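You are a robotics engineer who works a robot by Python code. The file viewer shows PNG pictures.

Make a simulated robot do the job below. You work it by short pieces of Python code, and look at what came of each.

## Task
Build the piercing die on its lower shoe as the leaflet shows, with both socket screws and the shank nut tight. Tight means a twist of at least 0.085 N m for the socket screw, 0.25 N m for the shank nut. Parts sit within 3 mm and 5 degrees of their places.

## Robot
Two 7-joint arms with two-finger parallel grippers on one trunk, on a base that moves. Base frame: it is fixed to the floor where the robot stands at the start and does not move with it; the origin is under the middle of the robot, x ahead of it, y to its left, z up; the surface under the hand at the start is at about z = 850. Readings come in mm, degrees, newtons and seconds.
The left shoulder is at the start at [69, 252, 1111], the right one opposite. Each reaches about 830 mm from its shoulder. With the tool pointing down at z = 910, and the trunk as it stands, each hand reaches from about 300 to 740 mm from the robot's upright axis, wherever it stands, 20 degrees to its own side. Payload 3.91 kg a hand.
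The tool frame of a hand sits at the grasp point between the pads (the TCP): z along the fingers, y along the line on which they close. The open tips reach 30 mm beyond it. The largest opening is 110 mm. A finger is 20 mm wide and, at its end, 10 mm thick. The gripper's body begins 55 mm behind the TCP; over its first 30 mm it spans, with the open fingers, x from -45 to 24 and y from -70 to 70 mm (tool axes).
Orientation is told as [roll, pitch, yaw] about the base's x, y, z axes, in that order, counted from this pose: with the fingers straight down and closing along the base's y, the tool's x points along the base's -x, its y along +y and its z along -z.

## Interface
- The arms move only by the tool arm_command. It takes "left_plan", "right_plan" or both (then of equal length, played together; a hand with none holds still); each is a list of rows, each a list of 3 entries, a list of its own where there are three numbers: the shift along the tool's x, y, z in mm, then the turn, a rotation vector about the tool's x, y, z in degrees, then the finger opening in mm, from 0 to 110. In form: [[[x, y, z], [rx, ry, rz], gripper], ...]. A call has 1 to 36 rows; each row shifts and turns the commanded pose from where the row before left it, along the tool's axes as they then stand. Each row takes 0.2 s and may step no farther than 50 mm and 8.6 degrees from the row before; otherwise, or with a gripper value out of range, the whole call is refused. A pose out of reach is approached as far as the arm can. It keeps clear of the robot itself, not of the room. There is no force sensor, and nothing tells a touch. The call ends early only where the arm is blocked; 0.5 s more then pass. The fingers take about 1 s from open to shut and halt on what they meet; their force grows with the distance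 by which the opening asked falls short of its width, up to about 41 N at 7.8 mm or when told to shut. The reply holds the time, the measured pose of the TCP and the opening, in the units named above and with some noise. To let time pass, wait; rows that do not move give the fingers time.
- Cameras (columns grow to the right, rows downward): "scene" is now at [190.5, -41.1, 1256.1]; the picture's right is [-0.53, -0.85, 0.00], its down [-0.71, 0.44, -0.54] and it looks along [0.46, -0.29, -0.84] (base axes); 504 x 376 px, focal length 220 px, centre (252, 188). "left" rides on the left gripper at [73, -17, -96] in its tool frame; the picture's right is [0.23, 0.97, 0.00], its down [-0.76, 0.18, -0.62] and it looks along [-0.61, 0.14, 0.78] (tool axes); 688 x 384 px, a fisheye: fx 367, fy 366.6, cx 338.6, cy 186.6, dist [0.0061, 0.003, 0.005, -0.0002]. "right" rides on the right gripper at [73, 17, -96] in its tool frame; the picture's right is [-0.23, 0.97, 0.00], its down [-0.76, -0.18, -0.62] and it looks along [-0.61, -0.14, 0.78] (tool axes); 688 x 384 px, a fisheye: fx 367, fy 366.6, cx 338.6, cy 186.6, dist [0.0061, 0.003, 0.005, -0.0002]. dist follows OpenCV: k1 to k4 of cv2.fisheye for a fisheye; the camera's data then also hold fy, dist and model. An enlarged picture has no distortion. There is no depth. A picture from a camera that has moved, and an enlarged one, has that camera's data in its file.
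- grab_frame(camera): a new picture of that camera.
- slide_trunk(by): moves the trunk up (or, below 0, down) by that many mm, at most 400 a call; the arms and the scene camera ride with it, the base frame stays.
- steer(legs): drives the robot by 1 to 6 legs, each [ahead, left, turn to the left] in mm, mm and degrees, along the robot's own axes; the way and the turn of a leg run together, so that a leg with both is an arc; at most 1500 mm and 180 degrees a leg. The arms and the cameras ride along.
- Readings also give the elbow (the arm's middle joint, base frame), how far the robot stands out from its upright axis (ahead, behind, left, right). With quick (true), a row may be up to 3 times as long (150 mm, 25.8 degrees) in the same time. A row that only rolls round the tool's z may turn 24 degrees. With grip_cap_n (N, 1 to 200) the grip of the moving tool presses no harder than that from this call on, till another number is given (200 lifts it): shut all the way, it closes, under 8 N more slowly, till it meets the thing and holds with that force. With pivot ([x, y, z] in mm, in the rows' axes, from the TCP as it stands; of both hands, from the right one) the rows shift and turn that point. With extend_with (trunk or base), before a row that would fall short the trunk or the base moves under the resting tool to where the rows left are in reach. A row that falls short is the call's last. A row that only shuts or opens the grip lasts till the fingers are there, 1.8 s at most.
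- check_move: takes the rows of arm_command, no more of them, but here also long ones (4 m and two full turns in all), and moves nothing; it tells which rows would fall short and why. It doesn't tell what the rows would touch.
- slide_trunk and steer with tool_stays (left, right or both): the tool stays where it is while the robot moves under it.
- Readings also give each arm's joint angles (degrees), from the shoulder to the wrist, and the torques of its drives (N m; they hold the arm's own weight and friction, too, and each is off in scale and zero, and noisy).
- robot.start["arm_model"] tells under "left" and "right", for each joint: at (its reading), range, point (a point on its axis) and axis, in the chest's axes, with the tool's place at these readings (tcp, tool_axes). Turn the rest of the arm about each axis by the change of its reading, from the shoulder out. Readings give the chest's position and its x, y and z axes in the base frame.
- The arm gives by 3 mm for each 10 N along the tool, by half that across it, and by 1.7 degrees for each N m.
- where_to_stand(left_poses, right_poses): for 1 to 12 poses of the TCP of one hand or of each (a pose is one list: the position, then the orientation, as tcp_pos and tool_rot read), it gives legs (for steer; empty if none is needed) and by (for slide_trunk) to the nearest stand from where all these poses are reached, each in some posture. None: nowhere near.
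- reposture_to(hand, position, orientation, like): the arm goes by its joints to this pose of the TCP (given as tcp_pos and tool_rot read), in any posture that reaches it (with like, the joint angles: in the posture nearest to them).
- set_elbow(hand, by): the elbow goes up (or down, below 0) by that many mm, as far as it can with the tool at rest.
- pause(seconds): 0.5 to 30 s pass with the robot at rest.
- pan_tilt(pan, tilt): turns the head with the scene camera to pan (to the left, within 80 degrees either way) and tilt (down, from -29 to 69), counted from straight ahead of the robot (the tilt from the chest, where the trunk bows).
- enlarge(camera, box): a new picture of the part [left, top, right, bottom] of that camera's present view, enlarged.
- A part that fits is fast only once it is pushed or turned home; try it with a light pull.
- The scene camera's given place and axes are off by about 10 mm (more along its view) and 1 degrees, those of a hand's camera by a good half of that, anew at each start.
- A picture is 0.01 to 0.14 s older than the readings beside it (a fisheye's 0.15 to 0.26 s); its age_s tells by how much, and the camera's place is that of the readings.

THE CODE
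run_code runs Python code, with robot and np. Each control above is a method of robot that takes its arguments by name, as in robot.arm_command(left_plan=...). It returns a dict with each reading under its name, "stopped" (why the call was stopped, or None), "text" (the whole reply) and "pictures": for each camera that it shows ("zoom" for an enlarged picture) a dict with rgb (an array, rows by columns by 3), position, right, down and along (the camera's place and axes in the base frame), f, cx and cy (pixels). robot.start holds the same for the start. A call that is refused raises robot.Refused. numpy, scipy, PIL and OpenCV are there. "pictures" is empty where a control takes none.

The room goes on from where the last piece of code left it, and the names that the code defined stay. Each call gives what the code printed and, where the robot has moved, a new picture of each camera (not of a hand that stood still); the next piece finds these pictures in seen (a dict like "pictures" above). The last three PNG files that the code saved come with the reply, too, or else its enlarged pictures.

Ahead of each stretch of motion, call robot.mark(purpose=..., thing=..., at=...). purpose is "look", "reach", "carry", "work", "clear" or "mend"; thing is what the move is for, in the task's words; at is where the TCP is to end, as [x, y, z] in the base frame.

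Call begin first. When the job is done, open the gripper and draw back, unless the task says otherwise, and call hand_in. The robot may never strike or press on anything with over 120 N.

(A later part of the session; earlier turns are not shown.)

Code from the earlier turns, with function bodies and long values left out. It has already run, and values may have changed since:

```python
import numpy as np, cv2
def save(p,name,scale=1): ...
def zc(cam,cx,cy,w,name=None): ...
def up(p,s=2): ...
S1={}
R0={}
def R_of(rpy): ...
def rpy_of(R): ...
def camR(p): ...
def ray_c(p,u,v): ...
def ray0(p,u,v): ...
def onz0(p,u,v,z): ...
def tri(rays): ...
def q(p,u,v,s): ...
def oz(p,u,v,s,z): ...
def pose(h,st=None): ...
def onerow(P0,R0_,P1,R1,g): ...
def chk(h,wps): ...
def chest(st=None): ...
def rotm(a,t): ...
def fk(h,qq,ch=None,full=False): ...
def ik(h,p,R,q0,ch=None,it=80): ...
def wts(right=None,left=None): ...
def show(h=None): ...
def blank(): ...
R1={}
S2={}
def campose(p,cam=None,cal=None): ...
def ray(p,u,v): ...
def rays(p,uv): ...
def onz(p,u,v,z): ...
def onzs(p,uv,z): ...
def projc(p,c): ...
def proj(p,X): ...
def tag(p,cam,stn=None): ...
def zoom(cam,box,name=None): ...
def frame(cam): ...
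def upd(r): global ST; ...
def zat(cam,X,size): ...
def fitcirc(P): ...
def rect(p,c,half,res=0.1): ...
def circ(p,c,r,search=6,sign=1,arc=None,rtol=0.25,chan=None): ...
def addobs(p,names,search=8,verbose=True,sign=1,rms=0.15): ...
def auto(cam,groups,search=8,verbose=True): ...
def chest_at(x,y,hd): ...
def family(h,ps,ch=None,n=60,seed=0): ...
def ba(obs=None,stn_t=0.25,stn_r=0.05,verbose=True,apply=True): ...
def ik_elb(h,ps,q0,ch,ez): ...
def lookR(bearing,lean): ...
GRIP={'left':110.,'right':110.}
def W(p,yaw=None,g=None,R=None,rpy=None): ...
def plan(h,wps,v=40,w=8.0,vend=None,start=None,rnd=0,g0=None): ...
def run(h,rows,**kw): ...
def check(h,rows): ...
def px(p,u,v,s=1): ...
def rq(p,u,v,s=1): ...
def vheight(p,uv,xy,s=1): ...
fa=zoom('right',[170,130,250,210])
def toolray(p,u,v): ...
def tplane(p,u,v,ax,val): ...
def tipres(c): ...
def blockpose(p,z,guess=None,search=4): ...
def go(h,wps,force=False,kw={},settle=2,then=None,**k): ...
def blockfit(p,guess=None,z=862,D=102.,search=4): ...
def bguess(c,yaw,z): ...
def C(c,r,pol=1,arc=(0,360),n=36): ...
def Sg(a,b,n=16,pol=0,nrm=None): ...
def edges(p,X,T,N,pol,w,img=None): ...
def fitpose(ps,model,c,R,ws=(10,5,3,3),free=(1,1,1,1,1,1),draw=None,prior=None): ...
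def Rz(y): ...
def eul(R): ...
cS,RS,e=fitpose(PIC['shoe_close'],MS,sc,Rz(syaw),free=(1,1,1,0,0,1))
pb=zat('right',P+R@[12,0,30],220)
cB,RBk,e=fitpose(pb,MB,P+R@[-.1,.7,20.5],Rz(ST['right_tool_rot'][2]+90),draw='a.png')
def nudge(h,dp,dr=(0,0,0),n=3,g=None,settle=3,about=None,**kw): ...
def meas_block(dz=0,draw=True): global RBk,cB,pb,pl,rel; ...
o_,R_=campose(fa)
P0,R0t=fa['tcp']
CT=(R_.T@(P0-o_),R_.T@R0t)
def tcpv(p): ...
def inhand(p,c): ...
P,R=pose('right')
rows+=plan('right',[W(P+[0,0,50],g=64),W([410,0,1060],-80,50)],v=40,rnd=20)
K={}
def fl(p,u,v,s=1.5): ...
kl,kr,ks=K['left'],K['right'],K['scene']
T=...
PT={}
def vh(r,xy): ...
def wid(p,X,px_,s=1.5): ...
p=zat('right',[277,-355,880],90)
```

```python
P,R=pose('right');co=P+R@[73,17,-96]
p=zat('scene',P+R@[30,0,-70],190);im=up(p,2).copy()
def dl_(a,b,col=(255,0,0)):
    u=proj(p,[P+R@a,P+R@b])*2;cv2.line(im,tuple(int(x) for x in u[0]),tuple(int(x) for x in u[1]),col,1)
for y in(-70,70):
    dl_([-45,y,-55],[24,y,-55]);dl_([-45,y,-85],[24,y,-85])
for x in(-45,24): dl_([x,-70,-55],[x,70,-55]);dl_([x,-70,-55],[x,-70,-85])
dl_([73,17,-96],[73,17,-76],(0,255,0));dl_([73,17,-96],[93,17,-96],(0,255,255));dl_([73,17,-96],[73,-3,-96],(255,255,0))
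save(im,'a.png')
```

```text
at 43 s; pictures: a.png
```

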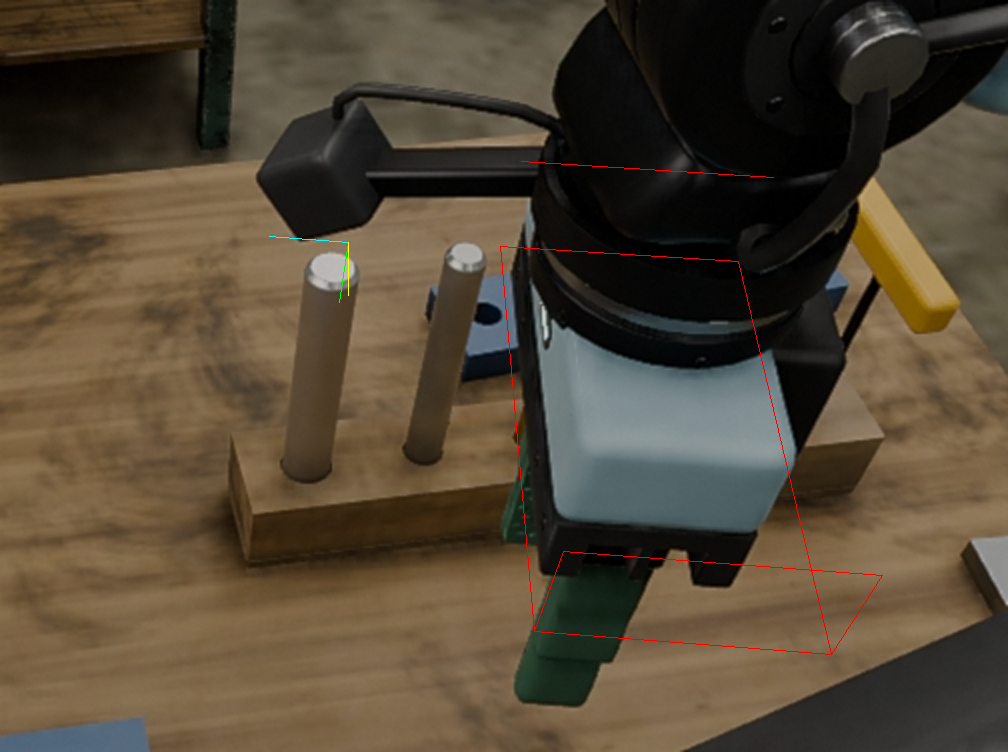

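```python
s1=np.array([535.6,-346.9,902.4]);s2=np.array([532.3,-386.6,902.4])
robot.mark(purpose="reach", thing="socket screw", at=[536,-347,922.5])
go('right',[W([525,-345,1010],-95,30),W([s1[0],s1[1],948],-95,26)],rnd=25,settle=3);show('right')
p=zat('right',s1+[0,-15,0],70);ps=zat('right',s1,40)
for s in(s1,s2):
    f=circ(p,s,4.7,3,-1);print(f)
save(up(p,1.5),'a.png')
```

```text
right [535.8, -347.3, 947.1] [-0.3, 0.1, -94.9] g 25.6 q [97.4, 66.4, -98.3, 92.5, -93.0, 76.3, -48.1] tq [14.44, 1.65, 7.36, 0.5, 0.03, -0.14, -0.04]
t 45.5 base [0.3, 0.6, 10.4] chest [6.1, 1.8, 1238.8] [ 0.96  0.18 -0.24] stopped None
{'c': array([ 532.62, -344.46,  902.4 ]), 'r': np.float64(4.796325967693312), 'rms': 0.45289312655452246, 'n': np.float64(0.9722222222222222), 'con': 0.18333963666117192, 'd': array([-0.  , -0.2 ,  0.98])}
{'c': array([ 535.61, -384.42,  902.4 ]), 'r': np.float64(4.839391201259826), 'rms': 0.44729848491450247, 'n': np.float64(0.9444444444444444), 'con': 0.2320944851429927, 'd': array([ 0.08, -0.02,  1.  ])}
at 46 s; pictures: scene, right, a.png
```

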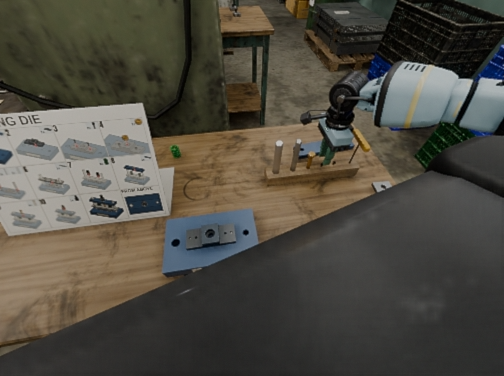

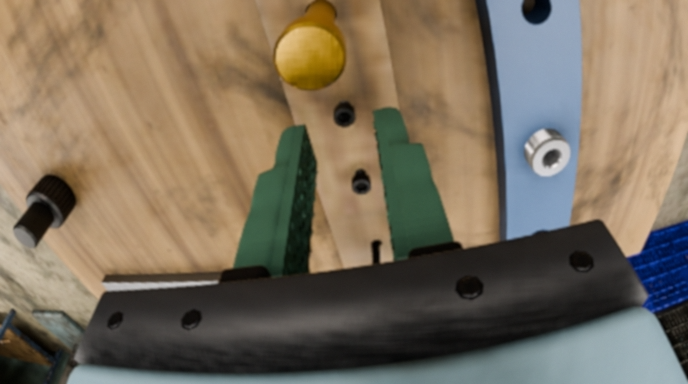

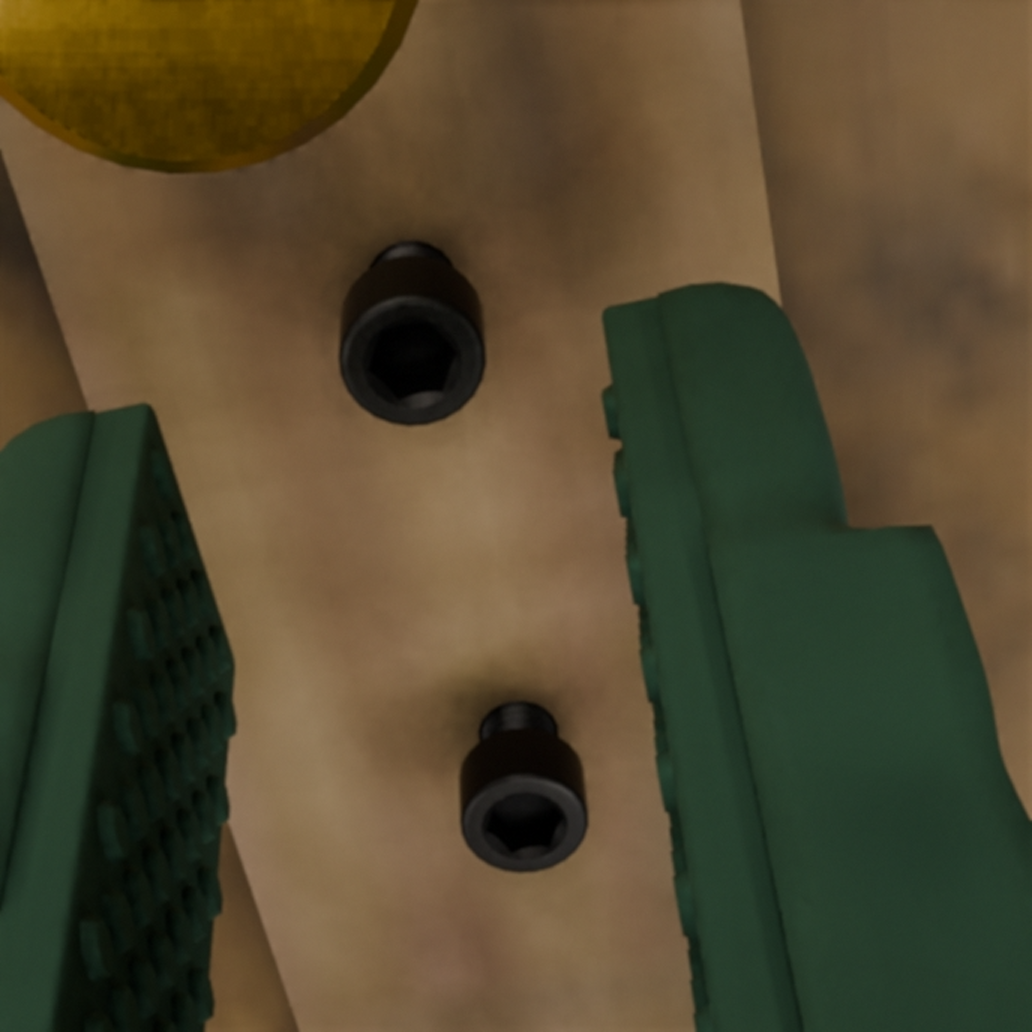

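```python
def cyl(p,c,R,r,z0,z1,top=True,bot=False,sides=True,pol=0,n=10,trim=8):
    """outline of a cylinder (axis z, from z0 up to z1, object frame) as the picture p sees it"""
    o=R.T@(campose(p)[0]-c);az=np.degrees(np.arctan2(o[1],o[0]));da=np.degrees(np.arccos(min(r/np.hypot(o[0],o[1]),1)));out=[]
    if sides:
        for s in(1,-1):
            e=np.array([np.cos(np.radians(az+s*da)),np.sin(np.radians(az+s*da)),0]);out.append(Sg(e*r+[0,0,z0],e*r+[0,0,z1],n,pol,e))
    if top: out.append(C([0,0,z1],r,pol,(az+da+trim,az+360-da-trim),24))
    if bot:
        b=bot if isinstance(bot,tuple) else (0,90)
        out+=[C([0,0,z0],r,pol,(az+b[0],az+min(b[1],da-trim)),10),C([0,0,z0],r,pol,(az-min(b[1],da-trim),az-b[0]),10)]
    return out
I3=np.eye(3)
def fithead(p,g,free=(1,1,0,0,0,0),ws=(16,8,4,3),draw=None):
    c,R,e=fitpose(p,cyl(p,g,I3,5,-6,-.5,pol=1,bot=(40,90)),g,I3,ws=ws,free=free,draw=draw);return c,e
h1=onz(p,413/1.5,360/1.5,902.4);h2=onz(p,524/1.5,822/1.5,902.4)
for g in(h1,h2): print(g,fithead(p,g),fithead(p,g,(1,1,1,0,0,0)))
h1,_=fithead(p,h1);h2,_=fithead(p,h2)
Pv,Rv=tcpv(p);print(Pv,rpy_of(Rv),pose('right')[0])
d=h1+[0,0,20.3]-Pv;print(d);s2=h2
nudge('right',d,n=4,g=20,settle=3);show('right')
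p=zat('right',h1,50);Pv,Rv=tcpv(p);h,e=fithead(p,h1,draw='a.png');print(h,e,inhand(p,h),fithead(p,h,(1,1,1,0,0,0)))
```

```text
[ 535.05 -348.14  902.4 ] (array([ 535.11, -348.38,  902.4 ]), 0.7811131399409579) (array([ 534.29, -350.58,  898.01]), 0.20901445587029002)
[ 531.55 -387.89  902.4 ] (array([ 531.66, -388.35,  902.4 ]), 0.5555221808331958) (array([ 530.73, -391.8 ,  897.96]), 0.25510816472738895)
[ 534.64 -348.46  949.18] [ -0.09  -0.11 -94.83] [ 535.8 -347.3  947.1]
[  0.47   0.08 -26.48]
right [535.1, -347.5, 921.7] [-0.3, 0.1, -94.9] g 20.6 q [94.5, 65.3, -98.9, 90.8, -94.0, 73.1, -48.4] tq [14.65, 1.5, 7.21, 0.5, 0.08, -0.05, 0.01]
t 47.0 base [0.3, 0.6, 10.4] chest [6.1, 1.9, 1238.8] [ 0.96  0.17 -0.24] stopped None
[ 535.26 -348.05  902.4 ] 1.4668299432934089 [-0.39 -0.45 20.39] (array([ 534.43, -350.72,  895.9 ]), 0.41531215882141403)
at 47 s; pictures: scene, right, a.png
```

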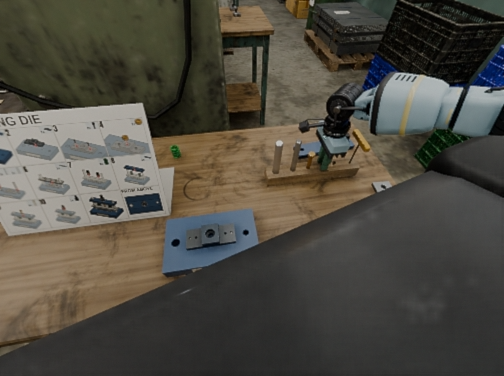

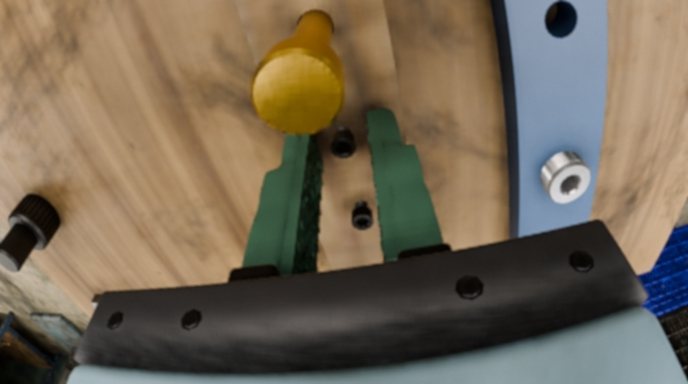

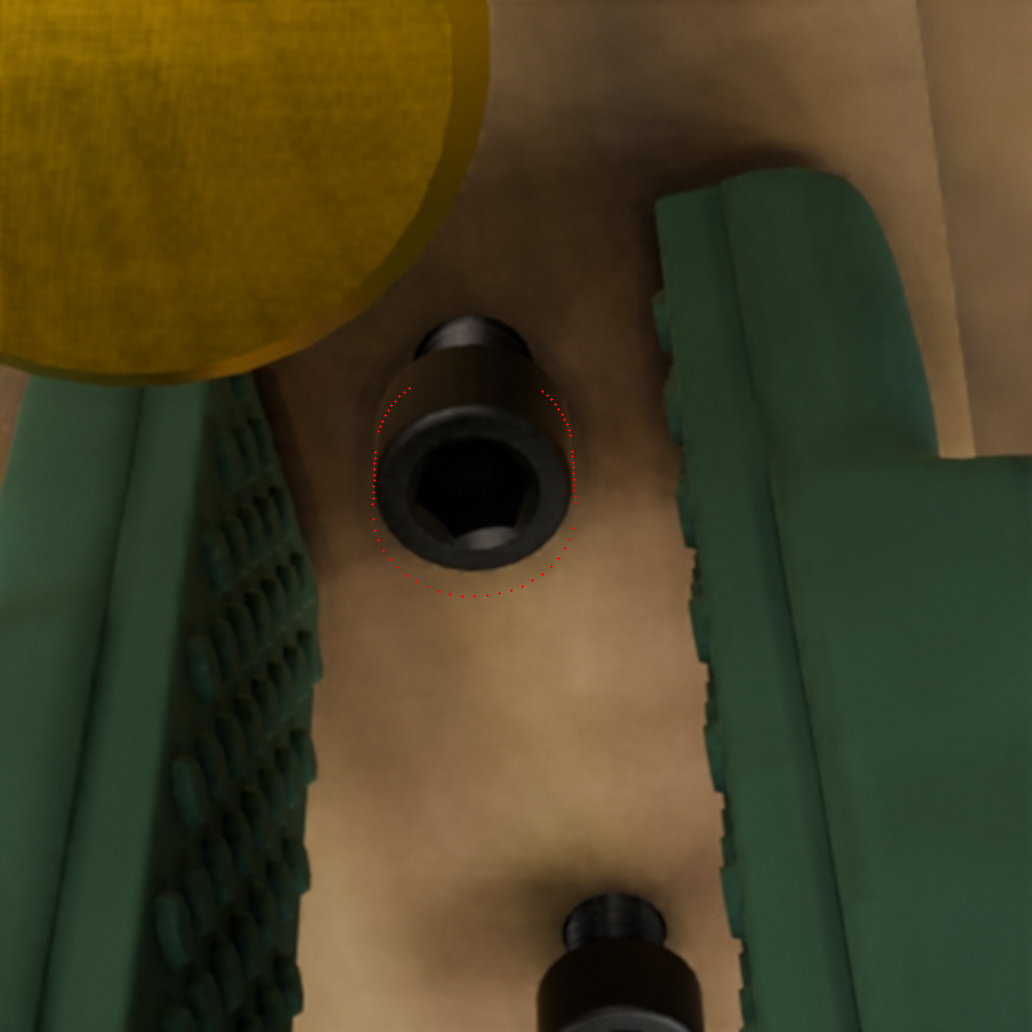

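```python
Z=[[0,0,0],[0,0,0]]
run('right',[Z+[4.],Z+[4.]]);show('right')
robot.mark(purpose="carry", thing="socket screw", at=[381,63,935])
P,R=pose('right')
go('right',[W(P+[0,0,50])],v=14,settle=3);show('right')
P,R=pose('right');p=zat('right',P+R@[0,0,32],50);save(up(p,1.5),'a.png')
pl=zat('left',P+R@[0,0,32],60);save(np.ascontiguousarray(up(pl,1.5)[::-1,::-1]),'b.png')
```

```text
right [535.1, -347.5, 921.6] [-0.3, 0.1, -94.9] g 9.2 q [94.5, 65.3, -98.9, 90.8, -94.0, 73.1, -48.4] tq [14.78, 1.64, 7.19, 0.67, 0.1, -0.04, 0.01]
t 47.8 base [0.3, 0.6, 10.4] chest [6.1, 1.8, 1238.8] [ 0.96  0.17 -0.24] stopped None
right [535.8, -347.1, 971.7] [-0.3, 0.1, -94.9] g 9.2 q [100.6, 67.1, -98.3, 93.6, -91.8, 79.1, -48.0] tq [14.45, -0.06, 7.5, 0.26, 0.09, -0.06, -0.01]
t 49.7 base [0.3, 0.6, 10.4] chest [6.3, 1.9, 1238.5] [ 0.96  0.17 -0.24] stopped None
at 50 s; pictures: scene, right, a.png, b.png
```

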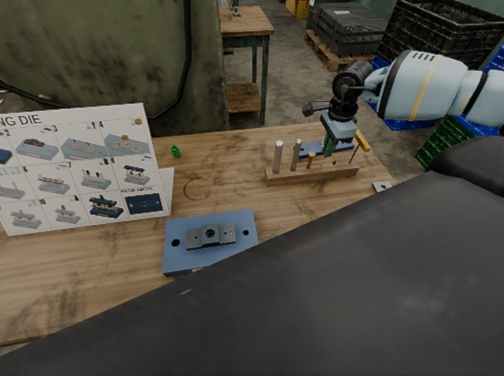

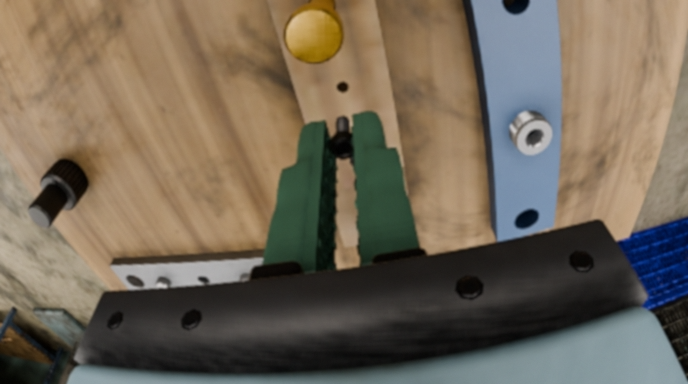

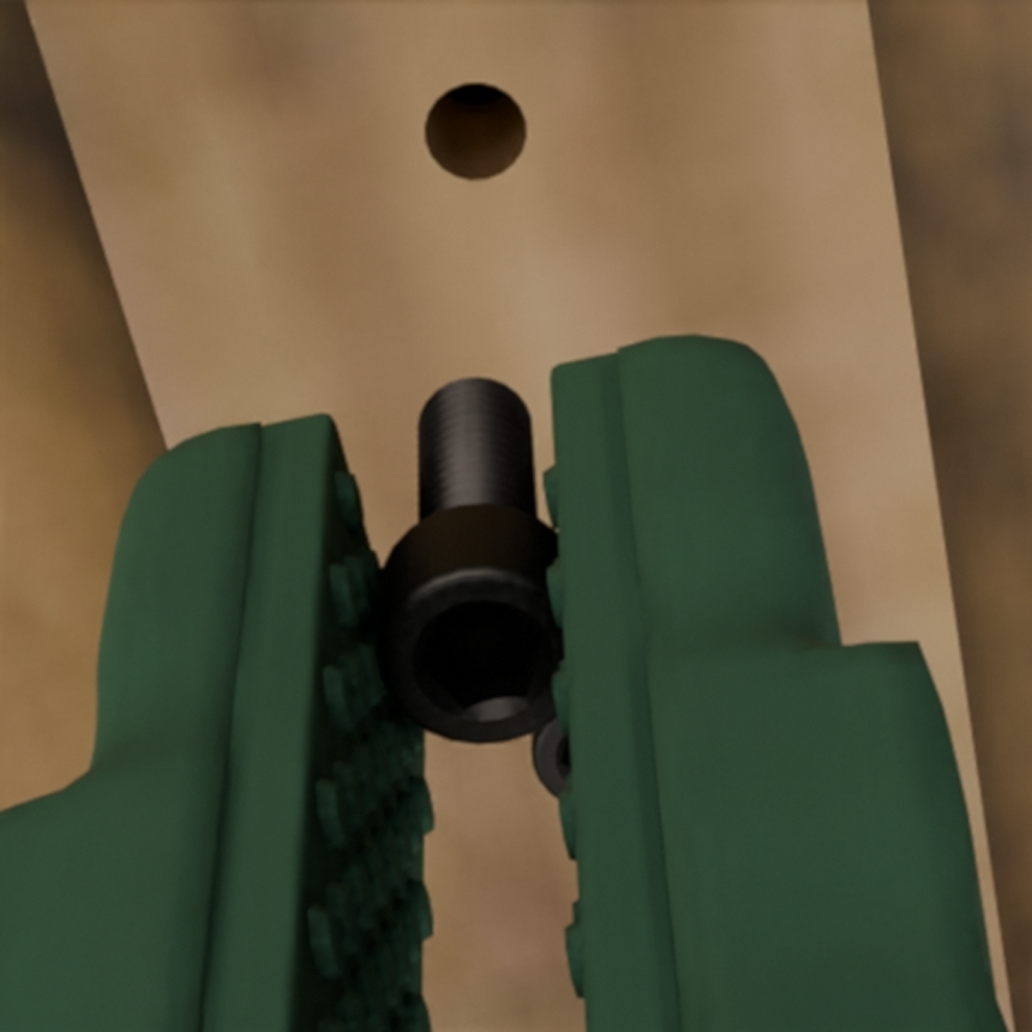

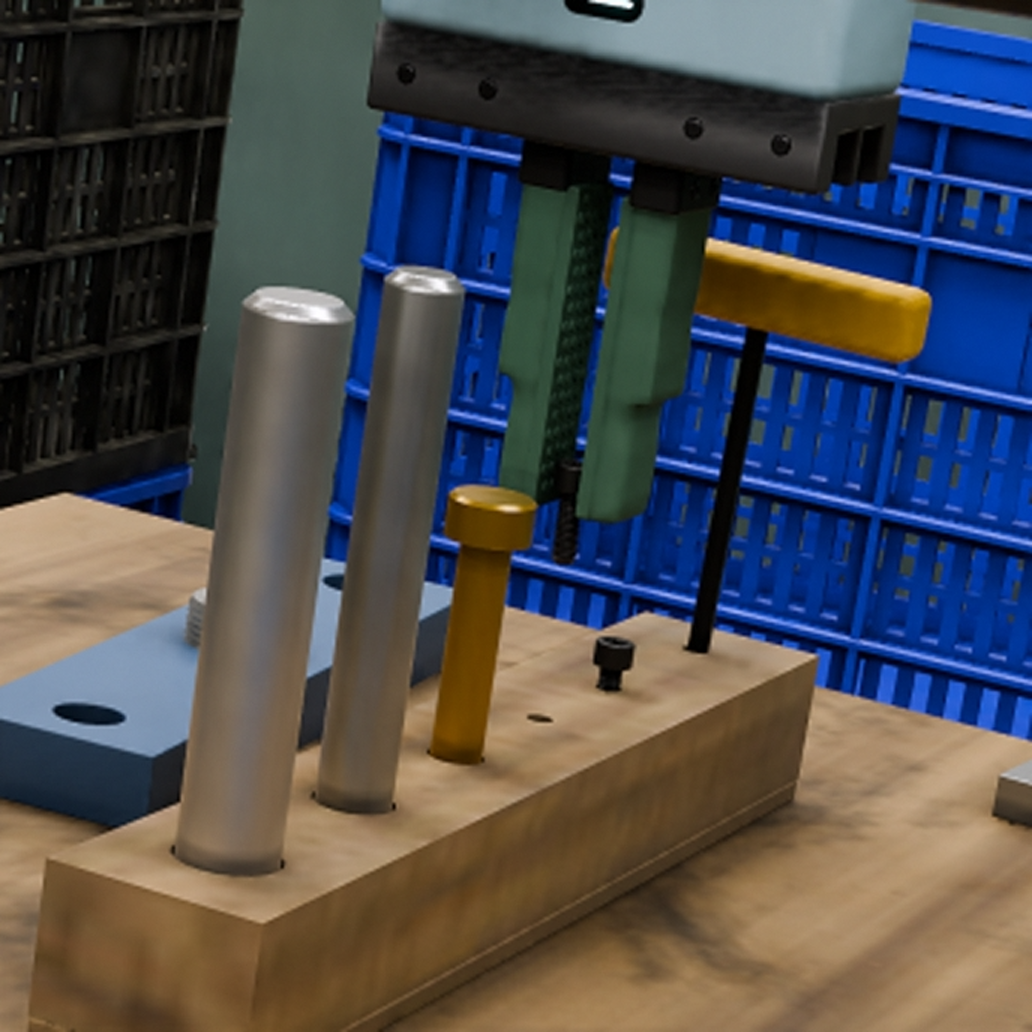

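```python
cS=np.array([377.6,26.8,885.7]);sc=cS
def SP(x,y,z): return cS+RS@np.array([x,y,z],float)
tgt=SP(0,36,12)
go('right',[W([445,-290,990],-95),W(tgt+[5,-25,75]),W(tgt+[0,0,50])],v=40,rnd=30,settle=3);show('right')
P,R=pose('right');p=zat('right',P+R@[0,0,36],50);save(up(p,1.5),'a.png');pw=zat('right',P+R@[0,0,45],150)
pl=zat('left',tgt+[0,0,10],60);save(np.ascontiguousarray(up(pl,1.5)[::-1,::-1]),'b.png')
```

```text
right [380.3, 62.2, 946.2] [0.3, 0.0, -94.9] g 9.2 q [96.2, 14.9, -98.1, 103.1, -100.0, 82.1, 14.8] tq [17.72, -0.32, 7.53, 1.59, 0.02, -0.09, -0.01]
t 53.2 base [0.3, 0.6, 10.4] chest [7.4, 0.5, 1237.6] [ 0.95  0.17 -0.24] stopped None
at 53 s; pictures: scene, right, a.png, b.png
```

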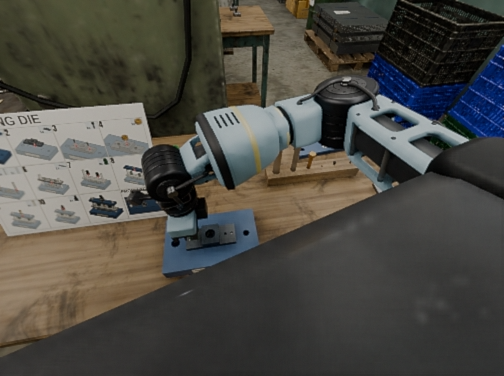

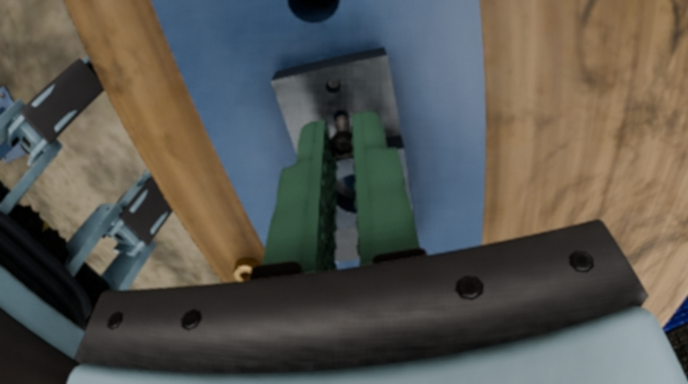

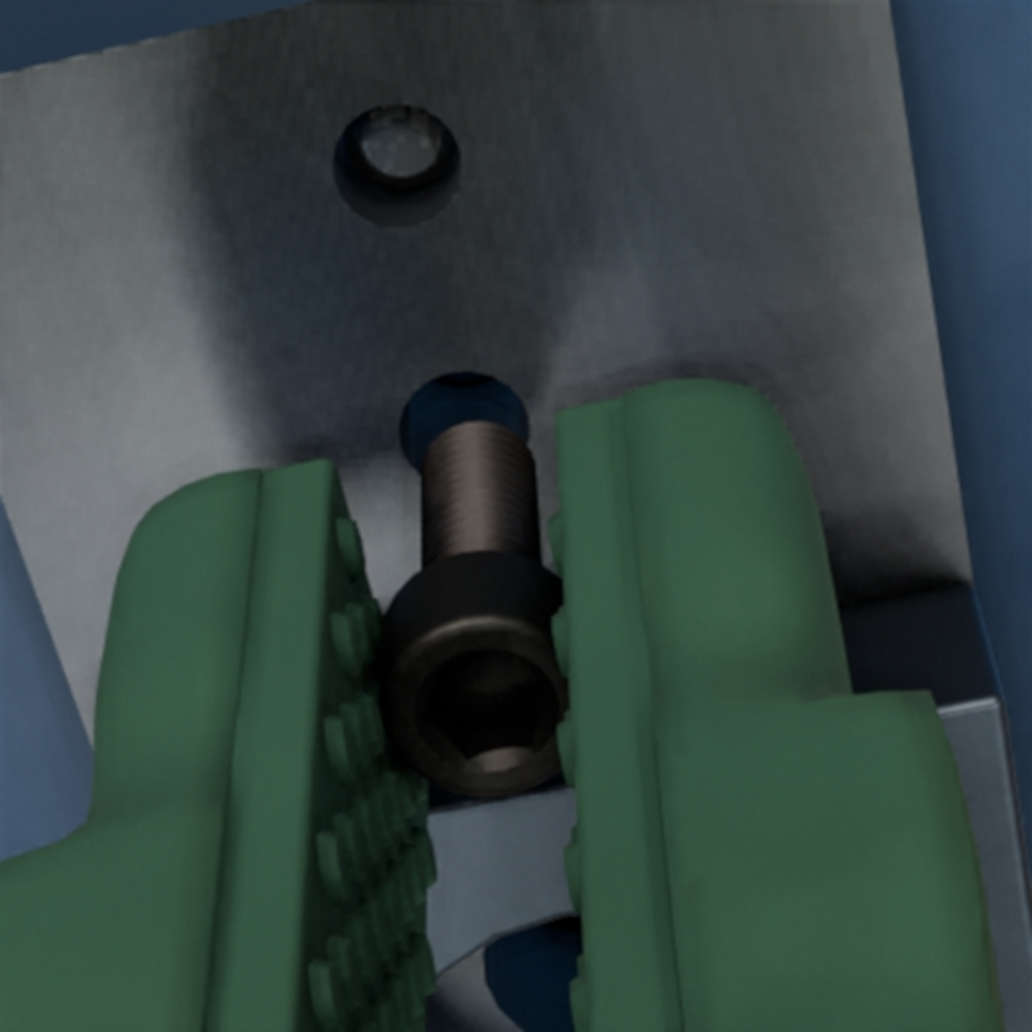

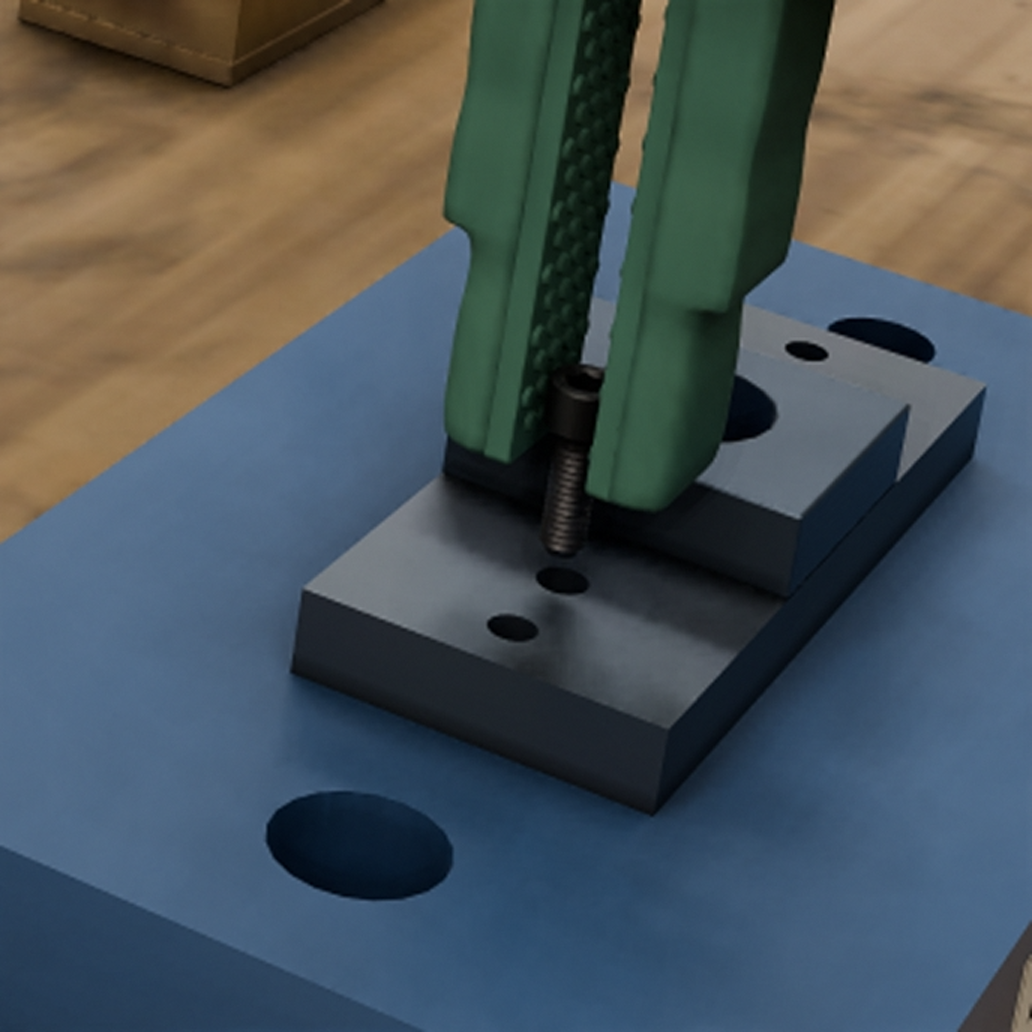

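```python
def rel2(pairs,X):
    """pairs of (ray to the reference at X, ray to the thing) -> thing minus reference"""
    rr=[]
    for (o,d),(o2,d2) in pairs:
        sh=X-(o+d*((X-o)@d));rr.append((o2+sh,d2))
    Y,e=tri(rr);return Y-X,e
d,e=rel2([(rq(p,464,430,1.5),rq(p,481,471,1.5)),(fl(pl,562,580),fl(pl,564,544))],tgt);print(RS.T@d,e)
d2,e=rel2([(rq(p,464,430,1.5),rq(p,487,707,1.5)),(fl(pl,562,580),fl(pl,581,378))],tgt);print('head',RS.T@d2,e)
hole=onz(p,464/1.5,430/1.5,897.7);print(hole,inhand(p,hole+d),inhand(p,hole+d2));blank()
```

```text
[ 0.73 -0.13  4.8 ] [0.14 0.14]
head [ 1.28  1.06 28.62] [0.33 0.33]
[379.98  61.25 897.7 ] [-0.05 -0.44 44.38] [ 1.    0.23 20.55]
at 53 s; pictures: z.png
```

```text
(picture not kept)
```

```python
def look2(Xr,Xl,sr=50,sl=60):
    global p,pl
    p=zat('right',Xr,sr);pl=zat('left',Xl,sl)
    a=p['rgb'];b=pl['rgb'][::-1,::-1]
    save(np.ascontiguousarray(np.concatenate([a,b],1)),'a.png')
nudge('right',RS@[-0.8,-0.1,-7.0],n=4);show('right')
P,R=pose('right');look2(P+R@[0,0,36],tgt+[0,0,10])
```

```text
right [380.3, 62.6, 939.4] [0.3, 0.0, -94.9] g 9.2 q [95.5, 14.8, -98.6, 102.9, -100.8, 81.6, 14.7] tq [17.74, -0.91, 7.46, 1.41, 0.08, -0.05, 0.0]
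t 54.7 base [0.3, 0.6, 10.4] chest [7.4, 0.5, 1237.6] [ 0.95  0.17 -0.24] stopped None
at 55 s; pictures: scene, right, a.png
```

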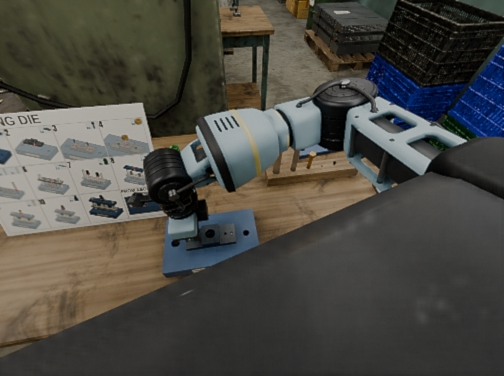

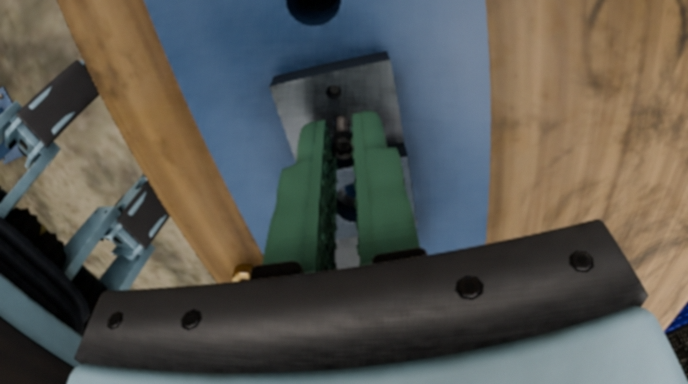

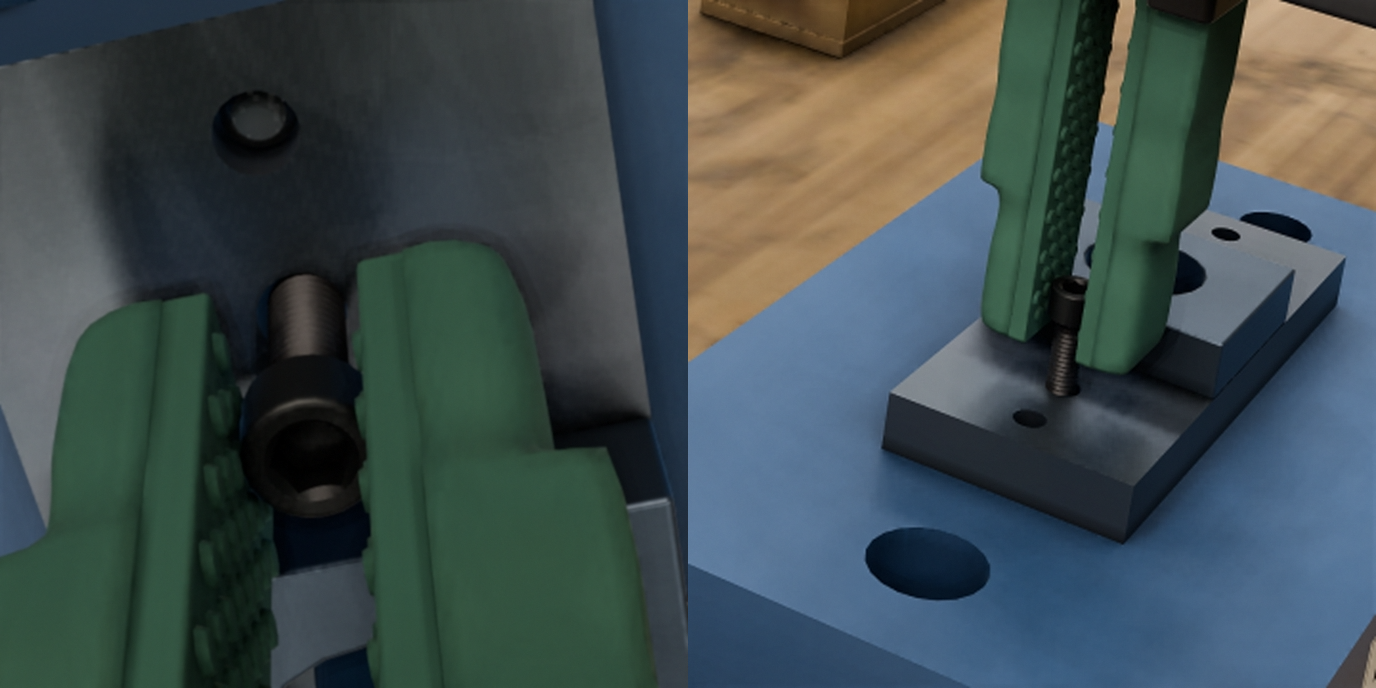

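```python
nudge('right',RS@[-0.45,-0.4,-9.6],n=4,settle=1);show('right')
run('right',[Z+[22.]]+[Z+[22.]]*2)
P,R=pose('right');look2(P+R@[0,0,30],tgt+[0,0,10])
```

```text
right [379.8, 62.6, 929.6] [0.3, 0.0, -94.9] g 9.2 q [94.7, 14.8, -99.2, 102.5, -101.7, 80.9, 14.7] tq [17.68, -1.19, 7.33, 1.47, 0.03, 0.01, 0.01]
t 55.8 base [0.3, 0.6, 10.4] chest [7.4, 0.6, 1237.6] [ 0.95  0.17 -0.24] stopped None
at 57 s; pictures: scene, right, a.png
```

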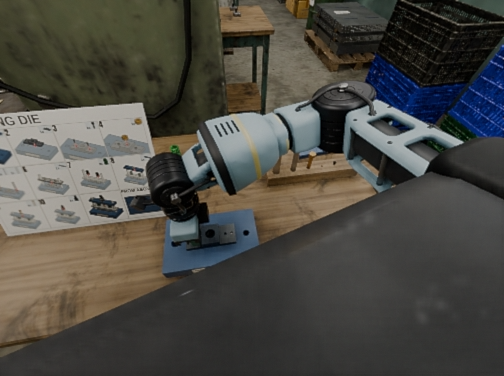

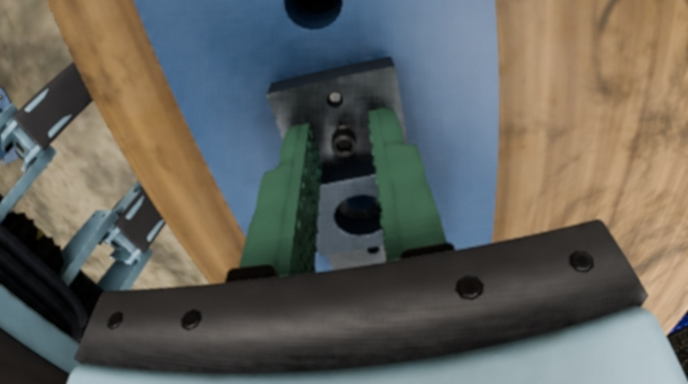

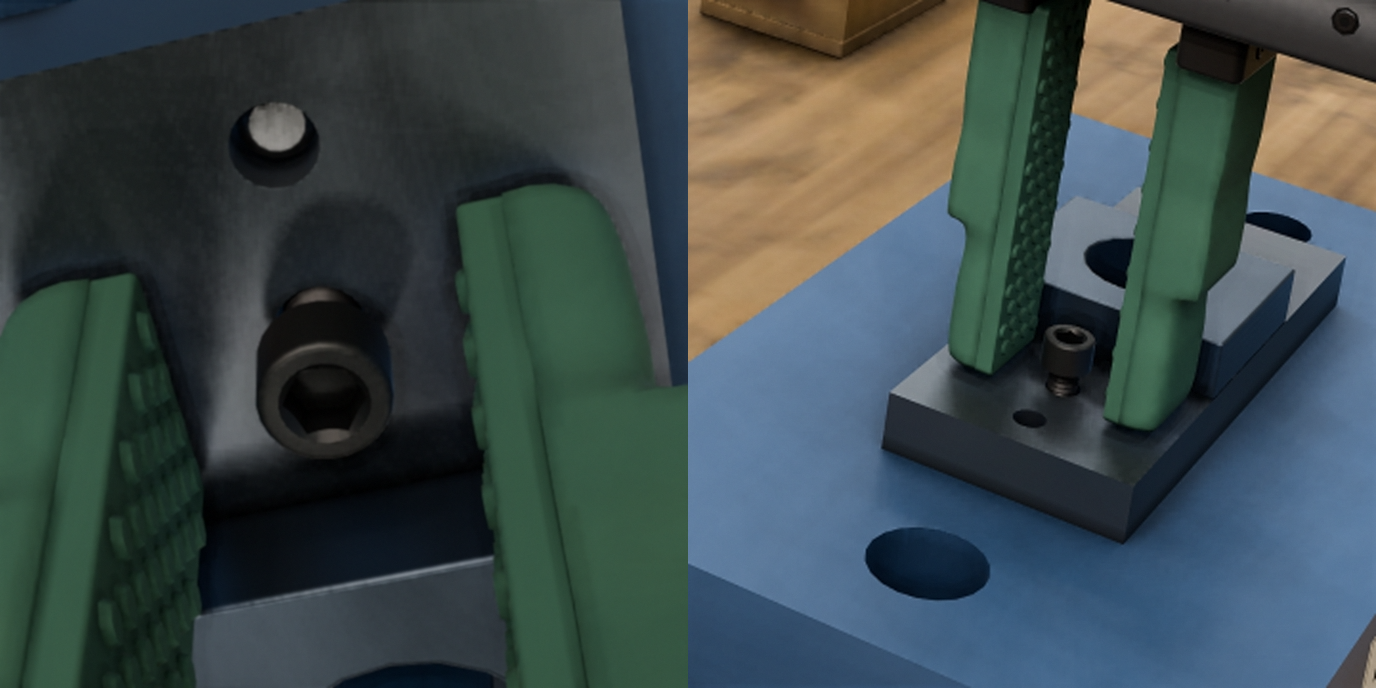

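```python
SC1=dict(p=p,pl=pl)
s2=np.array([531.9,-387.3,902.4])
Rl=rotm(Rz(-5)@np.array([-1.,0,0]),np.radians(5))@R_of([0,0,-95])
robot.mark(purpose="reach", thing="socket screw", at=[532,-385.5,922.5])
P,R=pose('right')
g2=s2-Rl@[0,0,20.3]
go('right',[W(P+[0,0,45],g=24),W([440,-270,1030],R=Rl),W(g2+[-4,4,95]),W(g2+[0,0,36],g=22)],v=42,rnd=25,settle=3);show('right')
look2(s2,s2+[0,0,40],50,100)
```

```text
right [528.1, -388.1, 958.7] [-0.3, -5.1, -95.0] g 23.1 q [100.4, 69.6, -99.9, 92.9, -95.7, 80.3, -50.2] tq [14.26, 1.08, 7.42, 0.65, 0.01, 0.02, 0.04]
t 60.7 base [0.3, 0.6, 10.4] chest [7.3, 0.5, 1237.7] [ 0.95  0.17 -0.24] stopped None
at 61 s; pictures: scene, right, a.png
```

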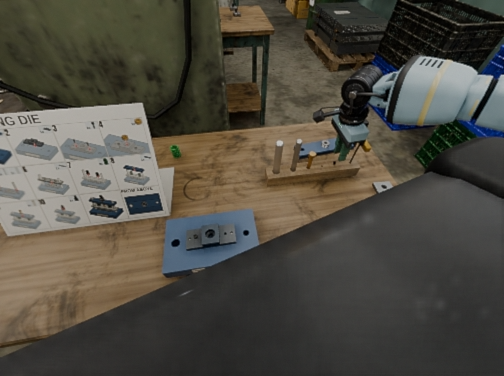

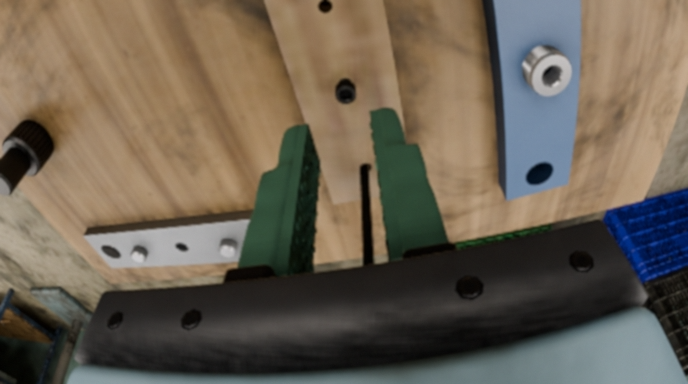

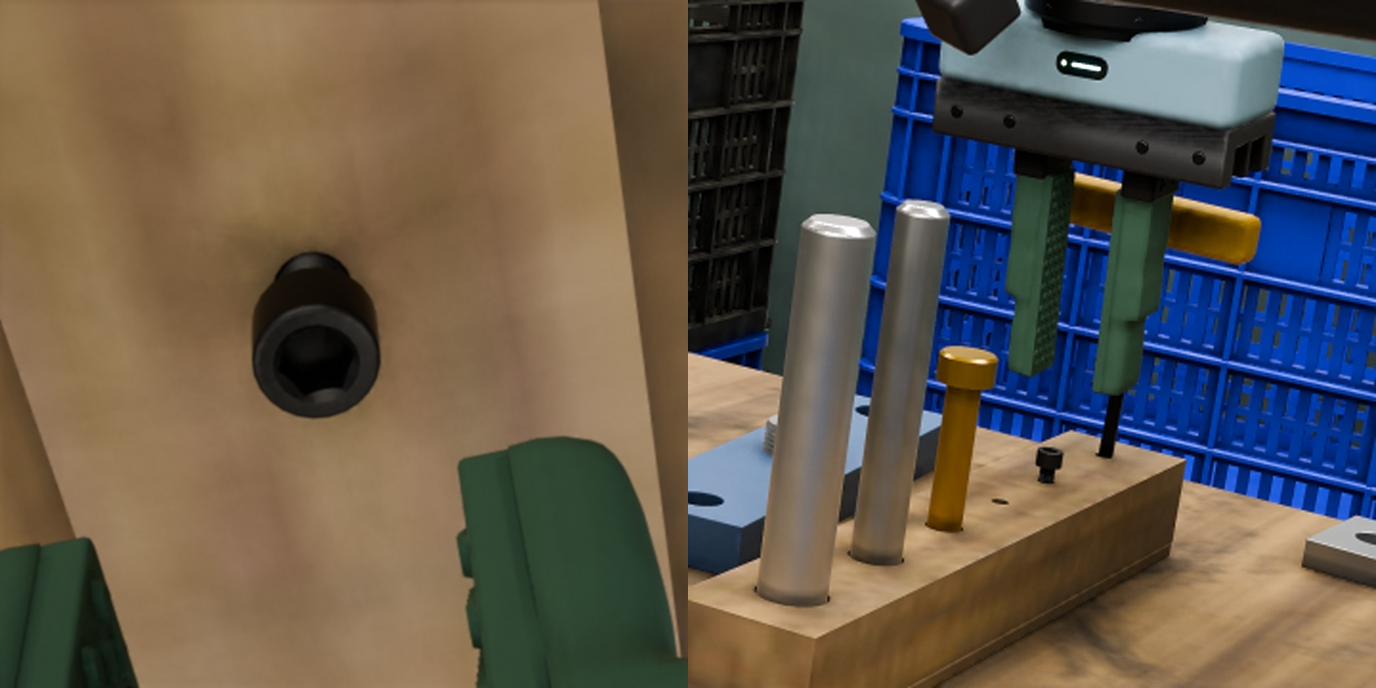

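```python
ROWS=[]
_run=run
def run(h,rows,**kw):
    ok=_run(h,rows,**kw);ROWS.append((h,rows,ok,pose(h)));return ok
h2=onz(p,316,361,902.4);Pv,Rv=tcpv(p);print(h2,Pv,tri([ray(p,316,361),fl(pl,1049-688,451,1)]))
d=h2-Rv@[0.5,0,20.3]-Pv;print(d)
P,R=pose('right')
go('right',[W(P+[d[0],d[1],d[2]*.5],g=20),W(P+d)],v=12,rnd=4,settle=3);show('right')
look2(h2,s2+[0,0,40],50,100);print(inhand(p,h2))
```

```text
[ 532.09 -387.73  902.4 ] [ 529.63 -388.77  960.36] (array([ 532.69, -387.76,  901.61]), array([0.76, 0.76]))
[  2.62   2.32 -37.7 ]
right [531.9, -383.7, 920.9] [-0.3, -5.1, -95.0] g 19.9 q [96.3, 67.3, -100.7, 90.1, -97.0, 75.7, -50.0] tq [14.79, 2.01, 7.25, 0.49, 0.05, 0.03, 0.01]
t 62.4 base [0.3, 0.6, 10.4] chest [7.3, 0.5, 1237.7] [ 0.95  0.17 -0.24] stopped None
[-1.5  -0.43 21.72]
at 62 s; pictures: scene, right, a.png
```

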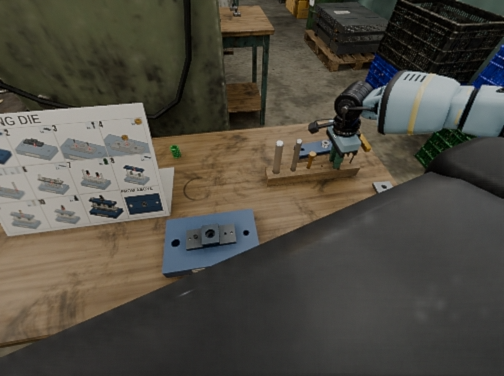

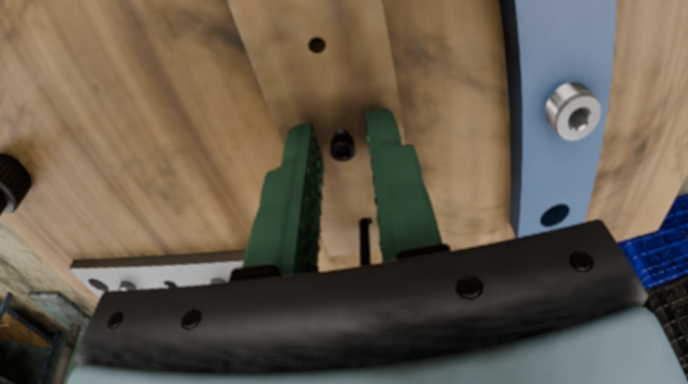

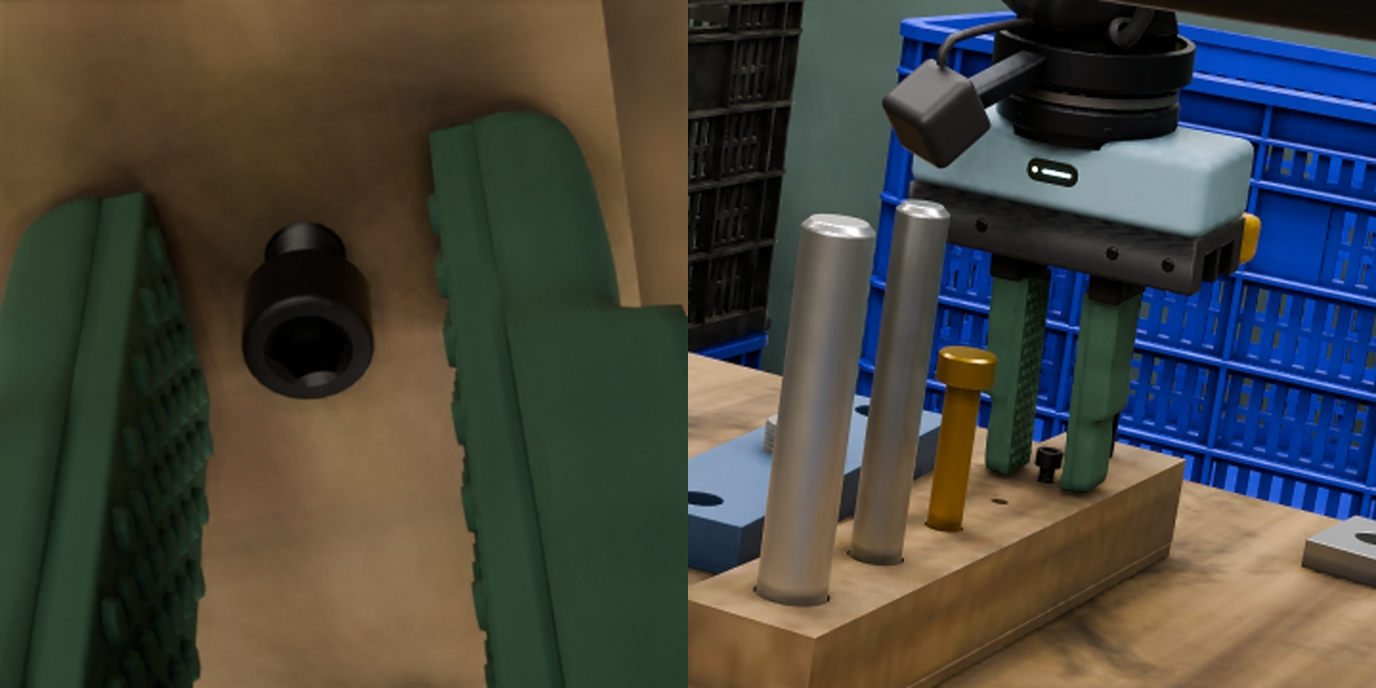

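```python
ih=inhand(p,onz(p,308,349,902.2));print(ih)
run('right',[Z+[4.],Z+[4.]]);show('right')
robot.mark(purpose="carry", thing="socket screw", at=[374.6,-8,935])
P,R=pose('right');tgt=SP(0,-36,12);hov=tgt+[0,0,29.5]-Rl@[ih[0],0,ih[2]]
go('right',[W(P+[0,0,26])],v=13,settle=0,vend=[1.])
go('right',[W(P+[-8,3,75]),W([445,-300,995]),W(hov+[5,-25,28],R=Rl),W(hov)],v=40,rnd=25,settle=3);show('right')
P,R=pose('right');look2(P+R@[0,0,36],tgt+[0,0,10])
```

```text
[-1.48 -0.95 21.93]
right [531.9, -383.7, 921.0] [-0.3, -5.1, -95.0] g 9.2 q [96.3, 67.3, -100.7, 90.1, -96.9, 75.7, -49.9] tq [14.51, 1.6, 7.16, 0.51, 0.03, 0.03, 0.02]
t 63.2 base [0.3, 0.6, 10.4] chest [7.3, 0.5, 1237.7] [ 0.95  0.17 -0.24] stopped None
right [377.0, -6.5, 948.0] [-0.1, -5.1, -95.0] g 9.1 q [97.0, 23.8, -99.4, 111.4, -99.1, 86.0, 14.3] tq [17.27, 0.02, 7.18, 1.62, 0.07, 0.02, -0.03]
t 67.5 base [0.3, 0.6, 10.4] chest [6.2, 0.6, 1238.5] [ 0.96  0.17 -0.24] stopped None
at 68 s; pictures: scene, right, a.png
```

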